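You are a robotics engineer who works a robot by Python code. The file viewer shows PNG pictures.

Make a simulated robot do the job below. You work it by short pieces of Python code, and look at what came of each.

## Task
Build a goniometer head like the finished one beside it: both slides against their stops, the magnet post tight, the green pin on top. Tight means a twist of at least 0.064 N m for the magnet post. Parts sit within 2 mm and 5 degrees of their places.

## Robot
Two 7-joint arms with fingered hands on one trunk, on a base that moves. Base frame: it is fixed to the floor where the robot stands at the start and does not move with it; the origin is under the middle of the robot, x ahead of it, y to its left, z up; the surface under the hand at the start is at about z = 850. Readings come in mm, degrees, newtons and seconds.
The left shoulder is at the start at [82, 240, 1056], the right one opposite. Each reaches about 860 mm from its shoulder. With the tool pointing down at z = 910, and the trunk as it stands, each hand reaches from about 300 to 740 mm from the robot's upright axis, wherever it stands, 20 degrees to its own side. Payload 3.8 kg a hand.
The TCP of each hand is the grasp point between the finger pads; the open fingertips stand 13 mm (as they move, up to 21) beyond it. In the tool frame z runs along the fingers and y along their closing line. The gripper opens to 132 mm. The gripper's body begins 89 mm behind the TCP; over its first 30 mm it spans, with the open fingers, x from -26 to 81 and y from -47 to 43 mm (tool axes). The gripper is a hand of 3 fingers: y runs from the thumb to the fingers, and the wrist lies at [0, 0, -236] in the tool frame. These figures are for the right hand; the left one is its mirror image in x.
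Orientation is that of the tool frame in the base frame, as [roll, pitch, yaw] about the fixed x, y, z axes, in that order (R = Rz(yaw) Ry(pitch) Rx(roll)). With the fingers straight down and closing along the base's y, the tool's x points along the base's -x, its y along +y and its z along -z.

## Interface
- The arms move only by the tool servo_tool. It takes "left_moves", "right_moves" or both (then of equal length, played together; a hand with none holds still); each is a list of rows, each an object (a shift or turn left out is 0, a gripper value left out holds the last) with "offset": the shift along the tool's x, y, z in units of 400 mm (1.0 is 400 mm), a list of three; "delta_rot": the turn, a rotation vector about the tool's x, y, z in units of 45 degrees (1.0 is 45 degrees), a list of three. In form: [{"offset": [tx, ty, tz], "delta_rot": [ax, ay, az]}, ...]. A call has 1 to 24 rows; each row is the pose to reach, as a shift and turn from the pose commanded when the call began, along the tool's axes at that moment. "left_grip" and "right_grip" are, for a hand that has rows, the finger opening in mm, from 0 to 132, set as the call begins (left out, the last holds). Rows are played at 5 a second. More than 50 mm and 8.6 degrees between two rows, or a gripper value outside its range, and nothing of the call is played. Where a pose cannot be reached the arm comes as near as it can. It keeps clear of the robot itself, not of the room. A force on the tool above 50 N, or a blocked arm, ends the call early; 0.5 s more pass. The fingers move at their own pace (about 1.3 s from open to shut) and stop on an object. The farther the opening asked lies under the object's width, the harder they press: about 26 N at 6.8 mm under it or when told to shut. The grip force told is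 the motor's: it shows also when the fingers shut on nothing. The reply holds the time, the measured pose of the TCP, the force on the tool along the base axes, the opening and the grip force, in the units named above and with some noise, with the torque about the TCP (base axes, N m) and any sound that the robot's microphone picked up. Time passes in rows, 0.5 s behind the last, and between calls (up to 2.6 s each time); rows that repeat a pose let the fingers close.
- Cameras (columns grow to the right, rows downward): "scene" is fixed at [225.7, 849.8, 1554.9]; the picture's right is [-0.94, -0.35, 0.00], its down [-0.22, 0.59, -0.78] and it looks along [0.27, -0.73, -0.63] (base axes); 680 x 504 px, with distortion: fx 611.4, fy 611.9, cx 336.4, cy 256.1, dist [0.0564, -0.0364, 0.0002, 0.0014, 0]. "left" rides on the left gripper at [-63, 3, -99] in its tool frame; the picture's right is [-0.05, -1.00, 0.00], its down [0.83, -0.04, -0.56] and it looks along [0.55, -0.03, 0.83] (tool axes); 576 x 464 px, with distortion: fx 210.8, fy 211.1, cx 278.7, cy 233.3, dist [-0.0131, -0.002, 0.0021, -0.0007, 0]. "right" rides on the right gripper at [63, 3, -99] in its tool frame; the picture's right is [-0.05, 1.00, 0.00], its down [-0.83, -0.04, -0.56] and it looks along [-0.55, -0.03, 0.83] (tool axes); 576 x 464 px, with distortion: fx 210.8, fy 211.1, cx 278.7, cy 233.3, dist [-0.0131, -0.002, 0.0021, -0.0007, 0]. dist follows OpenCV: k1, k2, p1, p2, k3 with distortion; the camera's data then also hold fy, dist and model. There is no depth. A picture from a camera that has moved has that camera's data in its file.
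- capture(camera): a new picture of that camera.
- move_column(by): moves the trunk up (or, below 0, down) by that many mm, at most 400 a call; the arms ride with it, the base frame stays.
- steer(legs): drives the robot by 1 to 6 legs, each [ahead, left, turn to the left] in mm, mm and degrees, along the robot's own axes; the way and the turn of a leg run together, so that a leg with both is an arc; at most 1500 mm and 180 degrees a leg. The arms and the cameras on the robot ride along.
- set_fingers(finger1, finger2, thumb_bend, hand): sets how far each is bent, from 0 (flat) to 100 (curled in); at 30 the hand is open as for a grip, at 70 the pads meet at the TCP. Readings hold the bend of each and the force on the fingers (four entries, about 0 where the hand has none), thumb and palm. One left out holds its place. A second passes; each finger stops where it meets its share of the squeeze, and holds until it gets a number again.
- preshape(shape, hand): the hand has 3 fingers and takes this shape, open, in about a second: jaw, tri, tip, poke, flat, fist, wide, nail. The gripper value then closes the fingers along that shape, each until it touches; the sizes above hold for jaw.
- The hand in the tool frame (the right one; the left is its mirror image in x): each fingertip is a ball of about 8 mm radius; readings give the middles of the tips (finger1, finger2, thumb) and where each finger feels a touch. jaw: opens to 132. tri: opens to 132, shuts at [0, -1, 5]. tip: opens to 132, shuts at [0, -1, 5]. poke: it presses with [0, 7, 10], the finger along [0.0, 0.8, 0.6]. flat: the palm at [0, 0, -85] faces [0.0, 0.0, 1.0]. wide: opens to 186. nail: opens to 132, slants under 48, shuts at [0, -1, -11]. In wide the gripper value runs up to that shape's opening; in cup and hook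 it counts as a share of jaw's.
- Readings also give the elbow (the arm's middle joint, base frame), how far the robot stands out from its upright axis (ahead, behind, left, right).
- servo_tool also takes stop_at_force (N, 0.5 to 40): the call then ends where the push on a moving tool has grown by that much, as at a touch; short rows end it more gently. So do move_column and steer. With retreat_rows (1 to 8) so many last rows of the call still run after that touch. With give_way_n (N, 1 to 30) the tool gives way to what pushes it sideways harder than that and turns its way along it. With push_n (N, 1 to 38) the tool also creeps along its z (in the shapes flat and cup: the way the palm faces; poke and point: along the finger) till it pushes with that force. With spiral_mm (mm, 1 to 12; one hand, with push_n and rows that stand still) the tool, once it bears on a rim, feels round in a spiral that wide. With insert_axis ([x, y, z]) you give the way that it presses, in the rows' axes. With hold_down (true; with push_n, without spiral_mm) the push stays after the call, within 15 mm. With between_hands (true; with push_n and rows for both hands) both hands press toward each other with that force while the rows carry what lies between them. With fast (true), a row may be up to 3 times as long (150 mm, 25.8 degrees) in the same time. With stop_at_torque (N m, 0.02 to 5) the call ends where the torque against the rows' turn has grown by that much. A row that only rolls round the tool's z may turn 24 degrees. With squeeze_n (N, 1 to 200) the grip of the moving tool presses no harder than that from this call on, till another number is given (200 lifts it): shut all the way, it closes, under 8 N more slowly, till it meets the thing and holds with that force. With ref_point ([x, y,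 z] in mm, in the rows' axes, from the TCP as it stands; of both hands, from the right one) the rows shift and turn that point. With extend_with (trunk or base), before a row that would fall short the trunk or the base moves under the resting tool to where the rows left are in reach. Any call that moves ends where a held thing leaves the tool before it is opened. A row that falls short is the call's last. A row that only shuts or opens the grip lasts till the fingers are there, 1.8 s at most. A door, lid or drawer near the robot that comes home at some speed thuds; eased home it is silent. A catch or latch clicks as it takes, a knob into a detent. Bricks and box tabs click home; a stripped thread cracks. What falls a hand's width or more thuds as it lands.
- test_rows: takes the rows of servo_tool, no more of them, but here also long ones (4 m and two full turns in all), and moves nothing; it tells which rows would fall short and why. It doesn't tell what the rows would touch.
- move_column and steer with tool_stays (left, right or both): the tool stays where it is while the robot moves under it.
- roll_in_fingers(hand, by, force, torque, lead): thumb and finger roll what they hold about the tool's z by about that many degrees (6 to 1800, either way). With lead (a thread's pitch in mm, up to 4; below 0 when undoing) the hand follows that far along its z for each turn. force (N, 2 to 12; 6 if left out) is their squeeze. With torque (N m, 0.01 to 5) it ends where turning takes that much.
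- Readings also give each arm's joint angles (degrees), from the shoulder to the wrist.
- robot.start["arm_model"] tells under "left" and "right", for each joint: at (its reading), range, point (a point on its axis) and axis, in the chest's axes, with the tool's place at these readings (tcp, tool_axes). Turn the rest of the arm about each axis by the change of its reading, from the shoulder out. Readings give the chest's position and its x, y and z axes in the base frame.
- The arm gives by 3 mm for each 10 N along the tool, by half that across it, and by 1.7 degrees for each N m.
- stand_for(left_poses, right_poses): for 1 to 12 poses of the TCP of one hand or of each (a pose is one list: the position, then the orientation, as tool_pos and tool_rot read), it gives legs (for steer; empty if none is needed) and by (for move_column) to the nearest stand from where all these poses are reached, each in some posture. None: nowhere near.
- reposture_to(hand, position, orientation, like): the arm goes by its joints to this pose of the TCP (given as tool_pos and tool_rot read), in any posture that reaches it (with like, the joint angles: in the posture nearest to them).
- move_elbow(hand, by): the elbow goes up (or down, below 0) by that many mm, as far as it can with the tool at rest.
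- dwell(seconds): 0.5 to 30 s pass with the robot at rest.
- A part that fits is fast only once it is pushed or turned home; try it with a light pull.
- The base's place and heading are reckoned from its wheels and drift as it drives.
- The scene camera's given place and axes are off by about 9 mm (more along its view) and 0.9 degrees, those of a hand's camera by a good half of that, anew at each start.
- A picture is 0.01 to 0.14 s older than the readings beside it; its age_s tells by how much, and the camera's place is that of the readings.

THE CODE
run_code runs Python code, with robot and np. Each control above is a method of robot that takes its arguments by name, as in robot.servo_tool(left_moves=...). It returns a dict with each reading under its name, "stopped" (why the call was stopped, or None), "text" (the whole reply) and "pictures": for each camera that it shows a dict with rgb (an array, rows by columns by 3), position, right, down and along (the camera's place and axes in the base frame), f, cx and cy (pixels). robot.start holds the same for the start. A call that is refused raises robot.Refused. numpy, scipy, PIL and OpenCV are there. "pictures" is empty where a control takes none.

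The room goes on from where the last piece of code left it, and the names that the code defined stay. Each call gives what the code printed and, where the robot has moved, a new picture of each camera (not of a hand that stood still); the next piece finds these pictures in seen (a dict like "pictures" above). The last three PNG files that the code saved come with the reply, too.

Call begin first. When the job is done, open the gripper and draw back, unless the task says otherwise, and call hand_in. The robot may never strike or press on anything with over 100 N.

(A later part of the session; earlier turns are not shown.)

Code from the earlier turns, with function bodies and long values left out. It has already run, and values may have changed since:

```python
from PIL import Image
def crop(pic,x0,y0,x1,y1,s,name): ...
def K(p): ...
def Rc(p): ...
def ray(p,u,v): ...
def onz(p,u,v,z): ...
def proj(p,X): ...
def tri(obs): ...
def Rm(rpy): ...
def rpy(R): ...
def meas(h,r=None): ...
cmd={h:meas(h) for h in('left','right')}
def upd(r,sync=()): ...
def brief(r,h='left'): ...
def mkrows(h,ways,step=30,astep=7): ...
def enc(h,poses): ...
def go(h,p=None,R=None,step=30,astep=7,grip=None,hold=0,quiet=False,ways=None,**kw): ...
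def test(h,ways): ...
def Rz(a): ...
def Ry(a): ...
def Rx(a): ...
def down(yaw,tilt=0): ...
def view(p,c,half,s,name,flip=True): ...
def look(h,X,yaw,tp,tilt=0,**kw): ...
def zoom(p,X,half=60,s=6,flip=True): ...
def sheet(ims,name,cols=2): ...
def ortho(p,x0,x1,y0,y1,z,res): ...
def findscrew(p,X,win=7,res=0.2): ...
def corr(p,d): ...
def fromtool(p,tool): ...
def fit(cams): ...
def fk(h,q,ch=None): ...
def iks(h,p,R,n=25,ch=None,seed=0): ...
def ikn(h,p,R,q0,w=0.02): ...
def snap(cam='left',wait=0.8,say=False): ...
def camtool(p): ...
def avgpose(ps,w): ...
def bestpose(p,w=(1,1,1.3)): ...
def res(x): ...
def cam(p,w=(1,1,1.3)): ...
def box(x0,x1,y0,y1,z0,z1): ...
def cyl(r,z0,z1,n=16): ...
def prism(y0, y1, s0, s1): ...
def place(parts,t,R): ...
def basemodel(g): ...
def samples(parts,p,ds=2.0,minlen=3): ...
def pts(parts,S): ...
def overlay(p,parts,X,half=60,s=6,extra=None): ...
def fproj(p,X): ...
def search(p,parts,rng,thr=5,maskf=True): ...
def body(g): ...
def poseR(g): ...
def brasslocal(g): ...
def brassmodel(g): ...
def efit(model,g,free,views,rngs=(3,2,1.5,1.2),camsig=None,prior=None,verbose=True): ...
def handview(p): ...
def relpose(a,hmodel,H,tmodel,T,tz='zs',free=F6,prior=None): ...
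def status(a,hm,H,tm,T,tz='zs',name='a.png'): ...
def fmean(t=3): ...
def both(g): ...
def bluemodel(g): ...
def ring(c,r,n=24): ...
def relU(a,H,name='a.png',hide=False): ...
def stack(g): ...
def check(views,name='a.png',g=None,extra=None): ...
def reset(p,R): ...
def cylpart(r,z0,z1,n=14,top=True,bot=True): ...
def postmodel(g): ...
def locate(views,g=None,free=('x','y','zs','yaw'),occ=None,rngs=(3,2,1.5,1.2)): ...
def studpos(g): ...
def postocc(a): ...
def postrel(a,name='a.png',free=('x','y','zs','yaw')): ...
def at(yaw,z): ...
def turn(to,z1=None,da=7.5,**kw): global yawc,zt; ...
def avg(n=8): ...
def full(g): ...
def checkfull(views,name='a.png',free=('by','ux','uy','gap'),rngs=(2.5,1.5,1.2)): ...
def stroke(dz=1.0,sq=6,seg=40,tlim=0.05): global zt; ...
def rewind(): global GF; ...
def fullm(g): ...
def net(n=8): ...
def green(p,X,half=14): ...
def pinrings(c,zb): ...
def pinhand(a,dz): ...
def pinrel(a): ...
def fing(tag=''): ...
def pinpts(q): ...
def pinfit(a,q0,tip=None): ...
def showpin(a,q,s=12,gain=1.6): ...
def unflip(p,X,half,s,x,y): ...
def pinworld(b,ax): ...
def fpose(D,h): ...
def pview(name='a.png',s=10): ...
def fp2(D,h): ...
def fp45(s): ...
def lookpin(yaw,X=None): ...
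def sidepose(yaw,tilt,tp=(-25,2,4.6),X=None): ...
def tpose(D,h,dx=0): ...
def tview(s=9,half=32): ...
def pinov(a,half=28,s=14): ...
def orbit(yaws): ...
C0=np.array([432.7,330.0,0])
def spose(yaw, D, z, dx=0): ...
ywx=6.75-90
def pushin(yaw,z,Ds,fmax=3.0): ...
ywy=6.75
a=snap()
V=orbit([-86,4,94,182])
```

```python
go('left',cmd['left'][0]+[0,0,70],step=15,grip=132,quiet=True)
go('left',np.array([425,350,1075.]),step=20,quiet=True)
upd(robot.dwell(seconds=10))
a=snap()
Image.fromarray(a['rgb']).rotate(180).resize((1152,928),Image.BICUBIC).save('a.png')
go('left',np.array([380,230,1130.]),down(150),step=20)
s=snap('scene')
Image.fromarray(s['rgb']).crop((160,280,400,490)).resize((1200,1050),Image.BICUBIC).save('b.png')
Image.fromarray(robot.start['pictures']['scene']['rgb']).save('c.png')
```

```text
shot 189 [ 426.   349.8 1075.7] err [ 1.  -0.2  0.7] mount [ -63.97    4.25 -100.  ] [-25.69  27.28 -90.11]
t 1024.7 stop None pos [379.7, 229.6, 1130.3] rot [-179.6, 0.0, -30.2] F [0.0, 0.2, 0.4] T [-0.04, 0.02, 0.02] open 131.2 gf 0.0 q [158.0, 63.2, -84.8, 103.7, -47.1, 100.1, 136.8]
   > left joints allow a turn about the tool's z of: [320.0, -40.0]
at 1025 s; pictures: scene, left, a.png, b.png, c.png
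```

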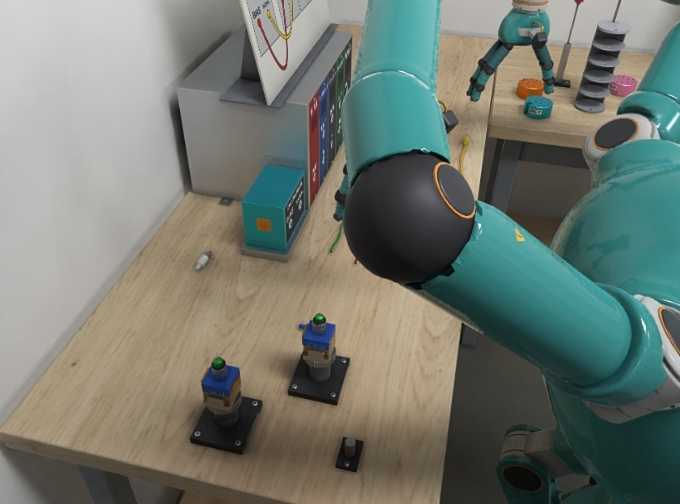

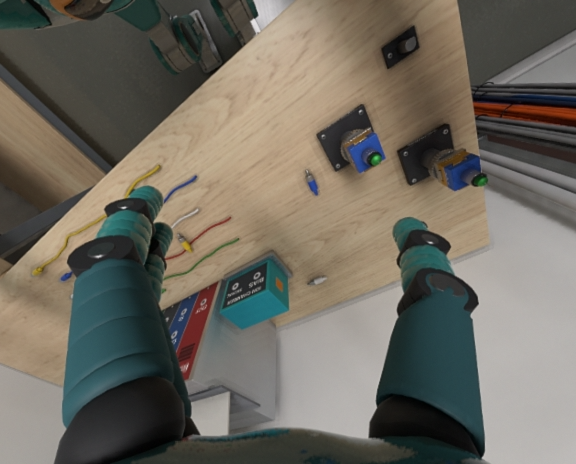

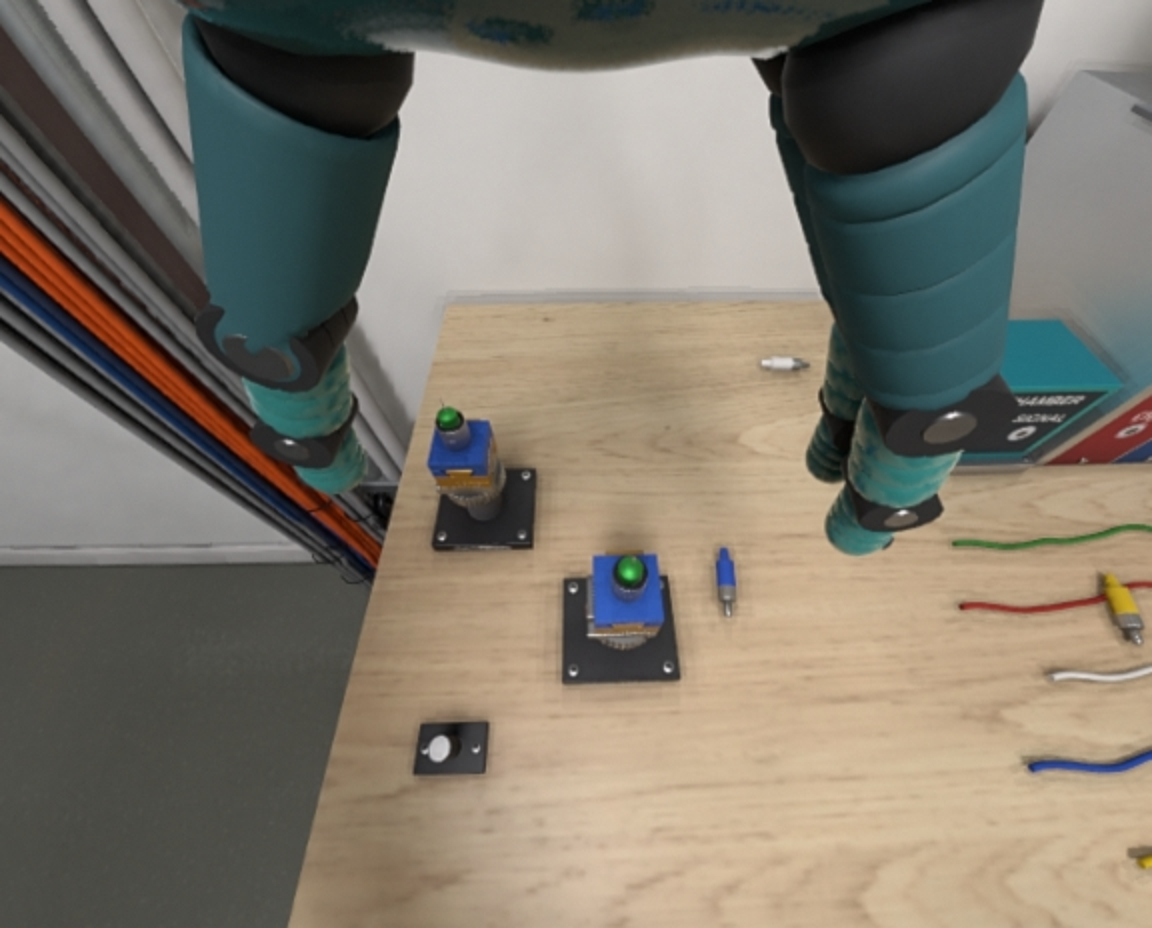

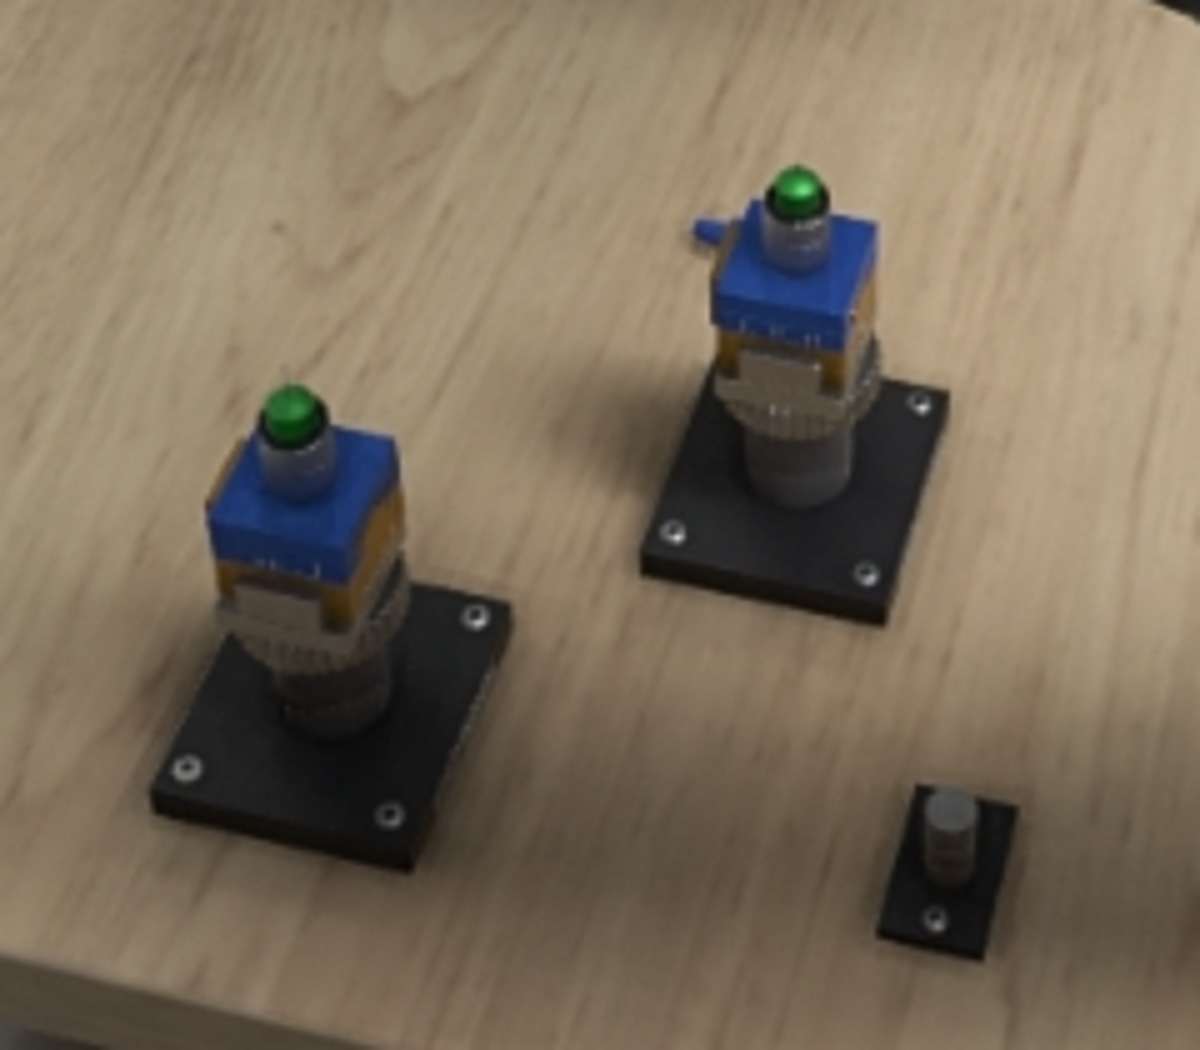

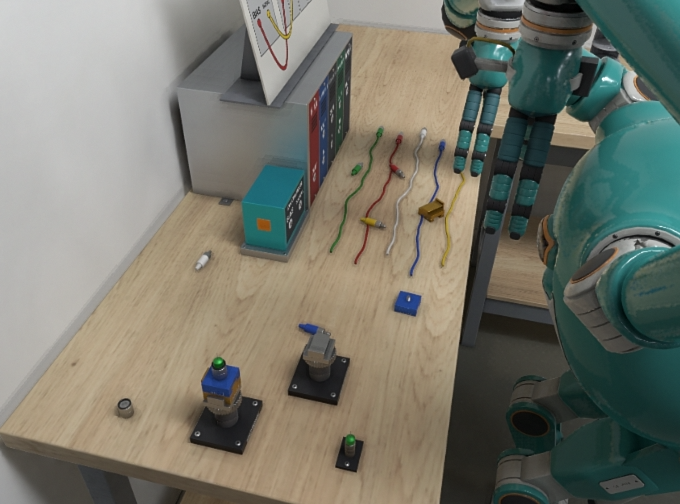

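Request:
hand_in()

```text
Handed in.
```

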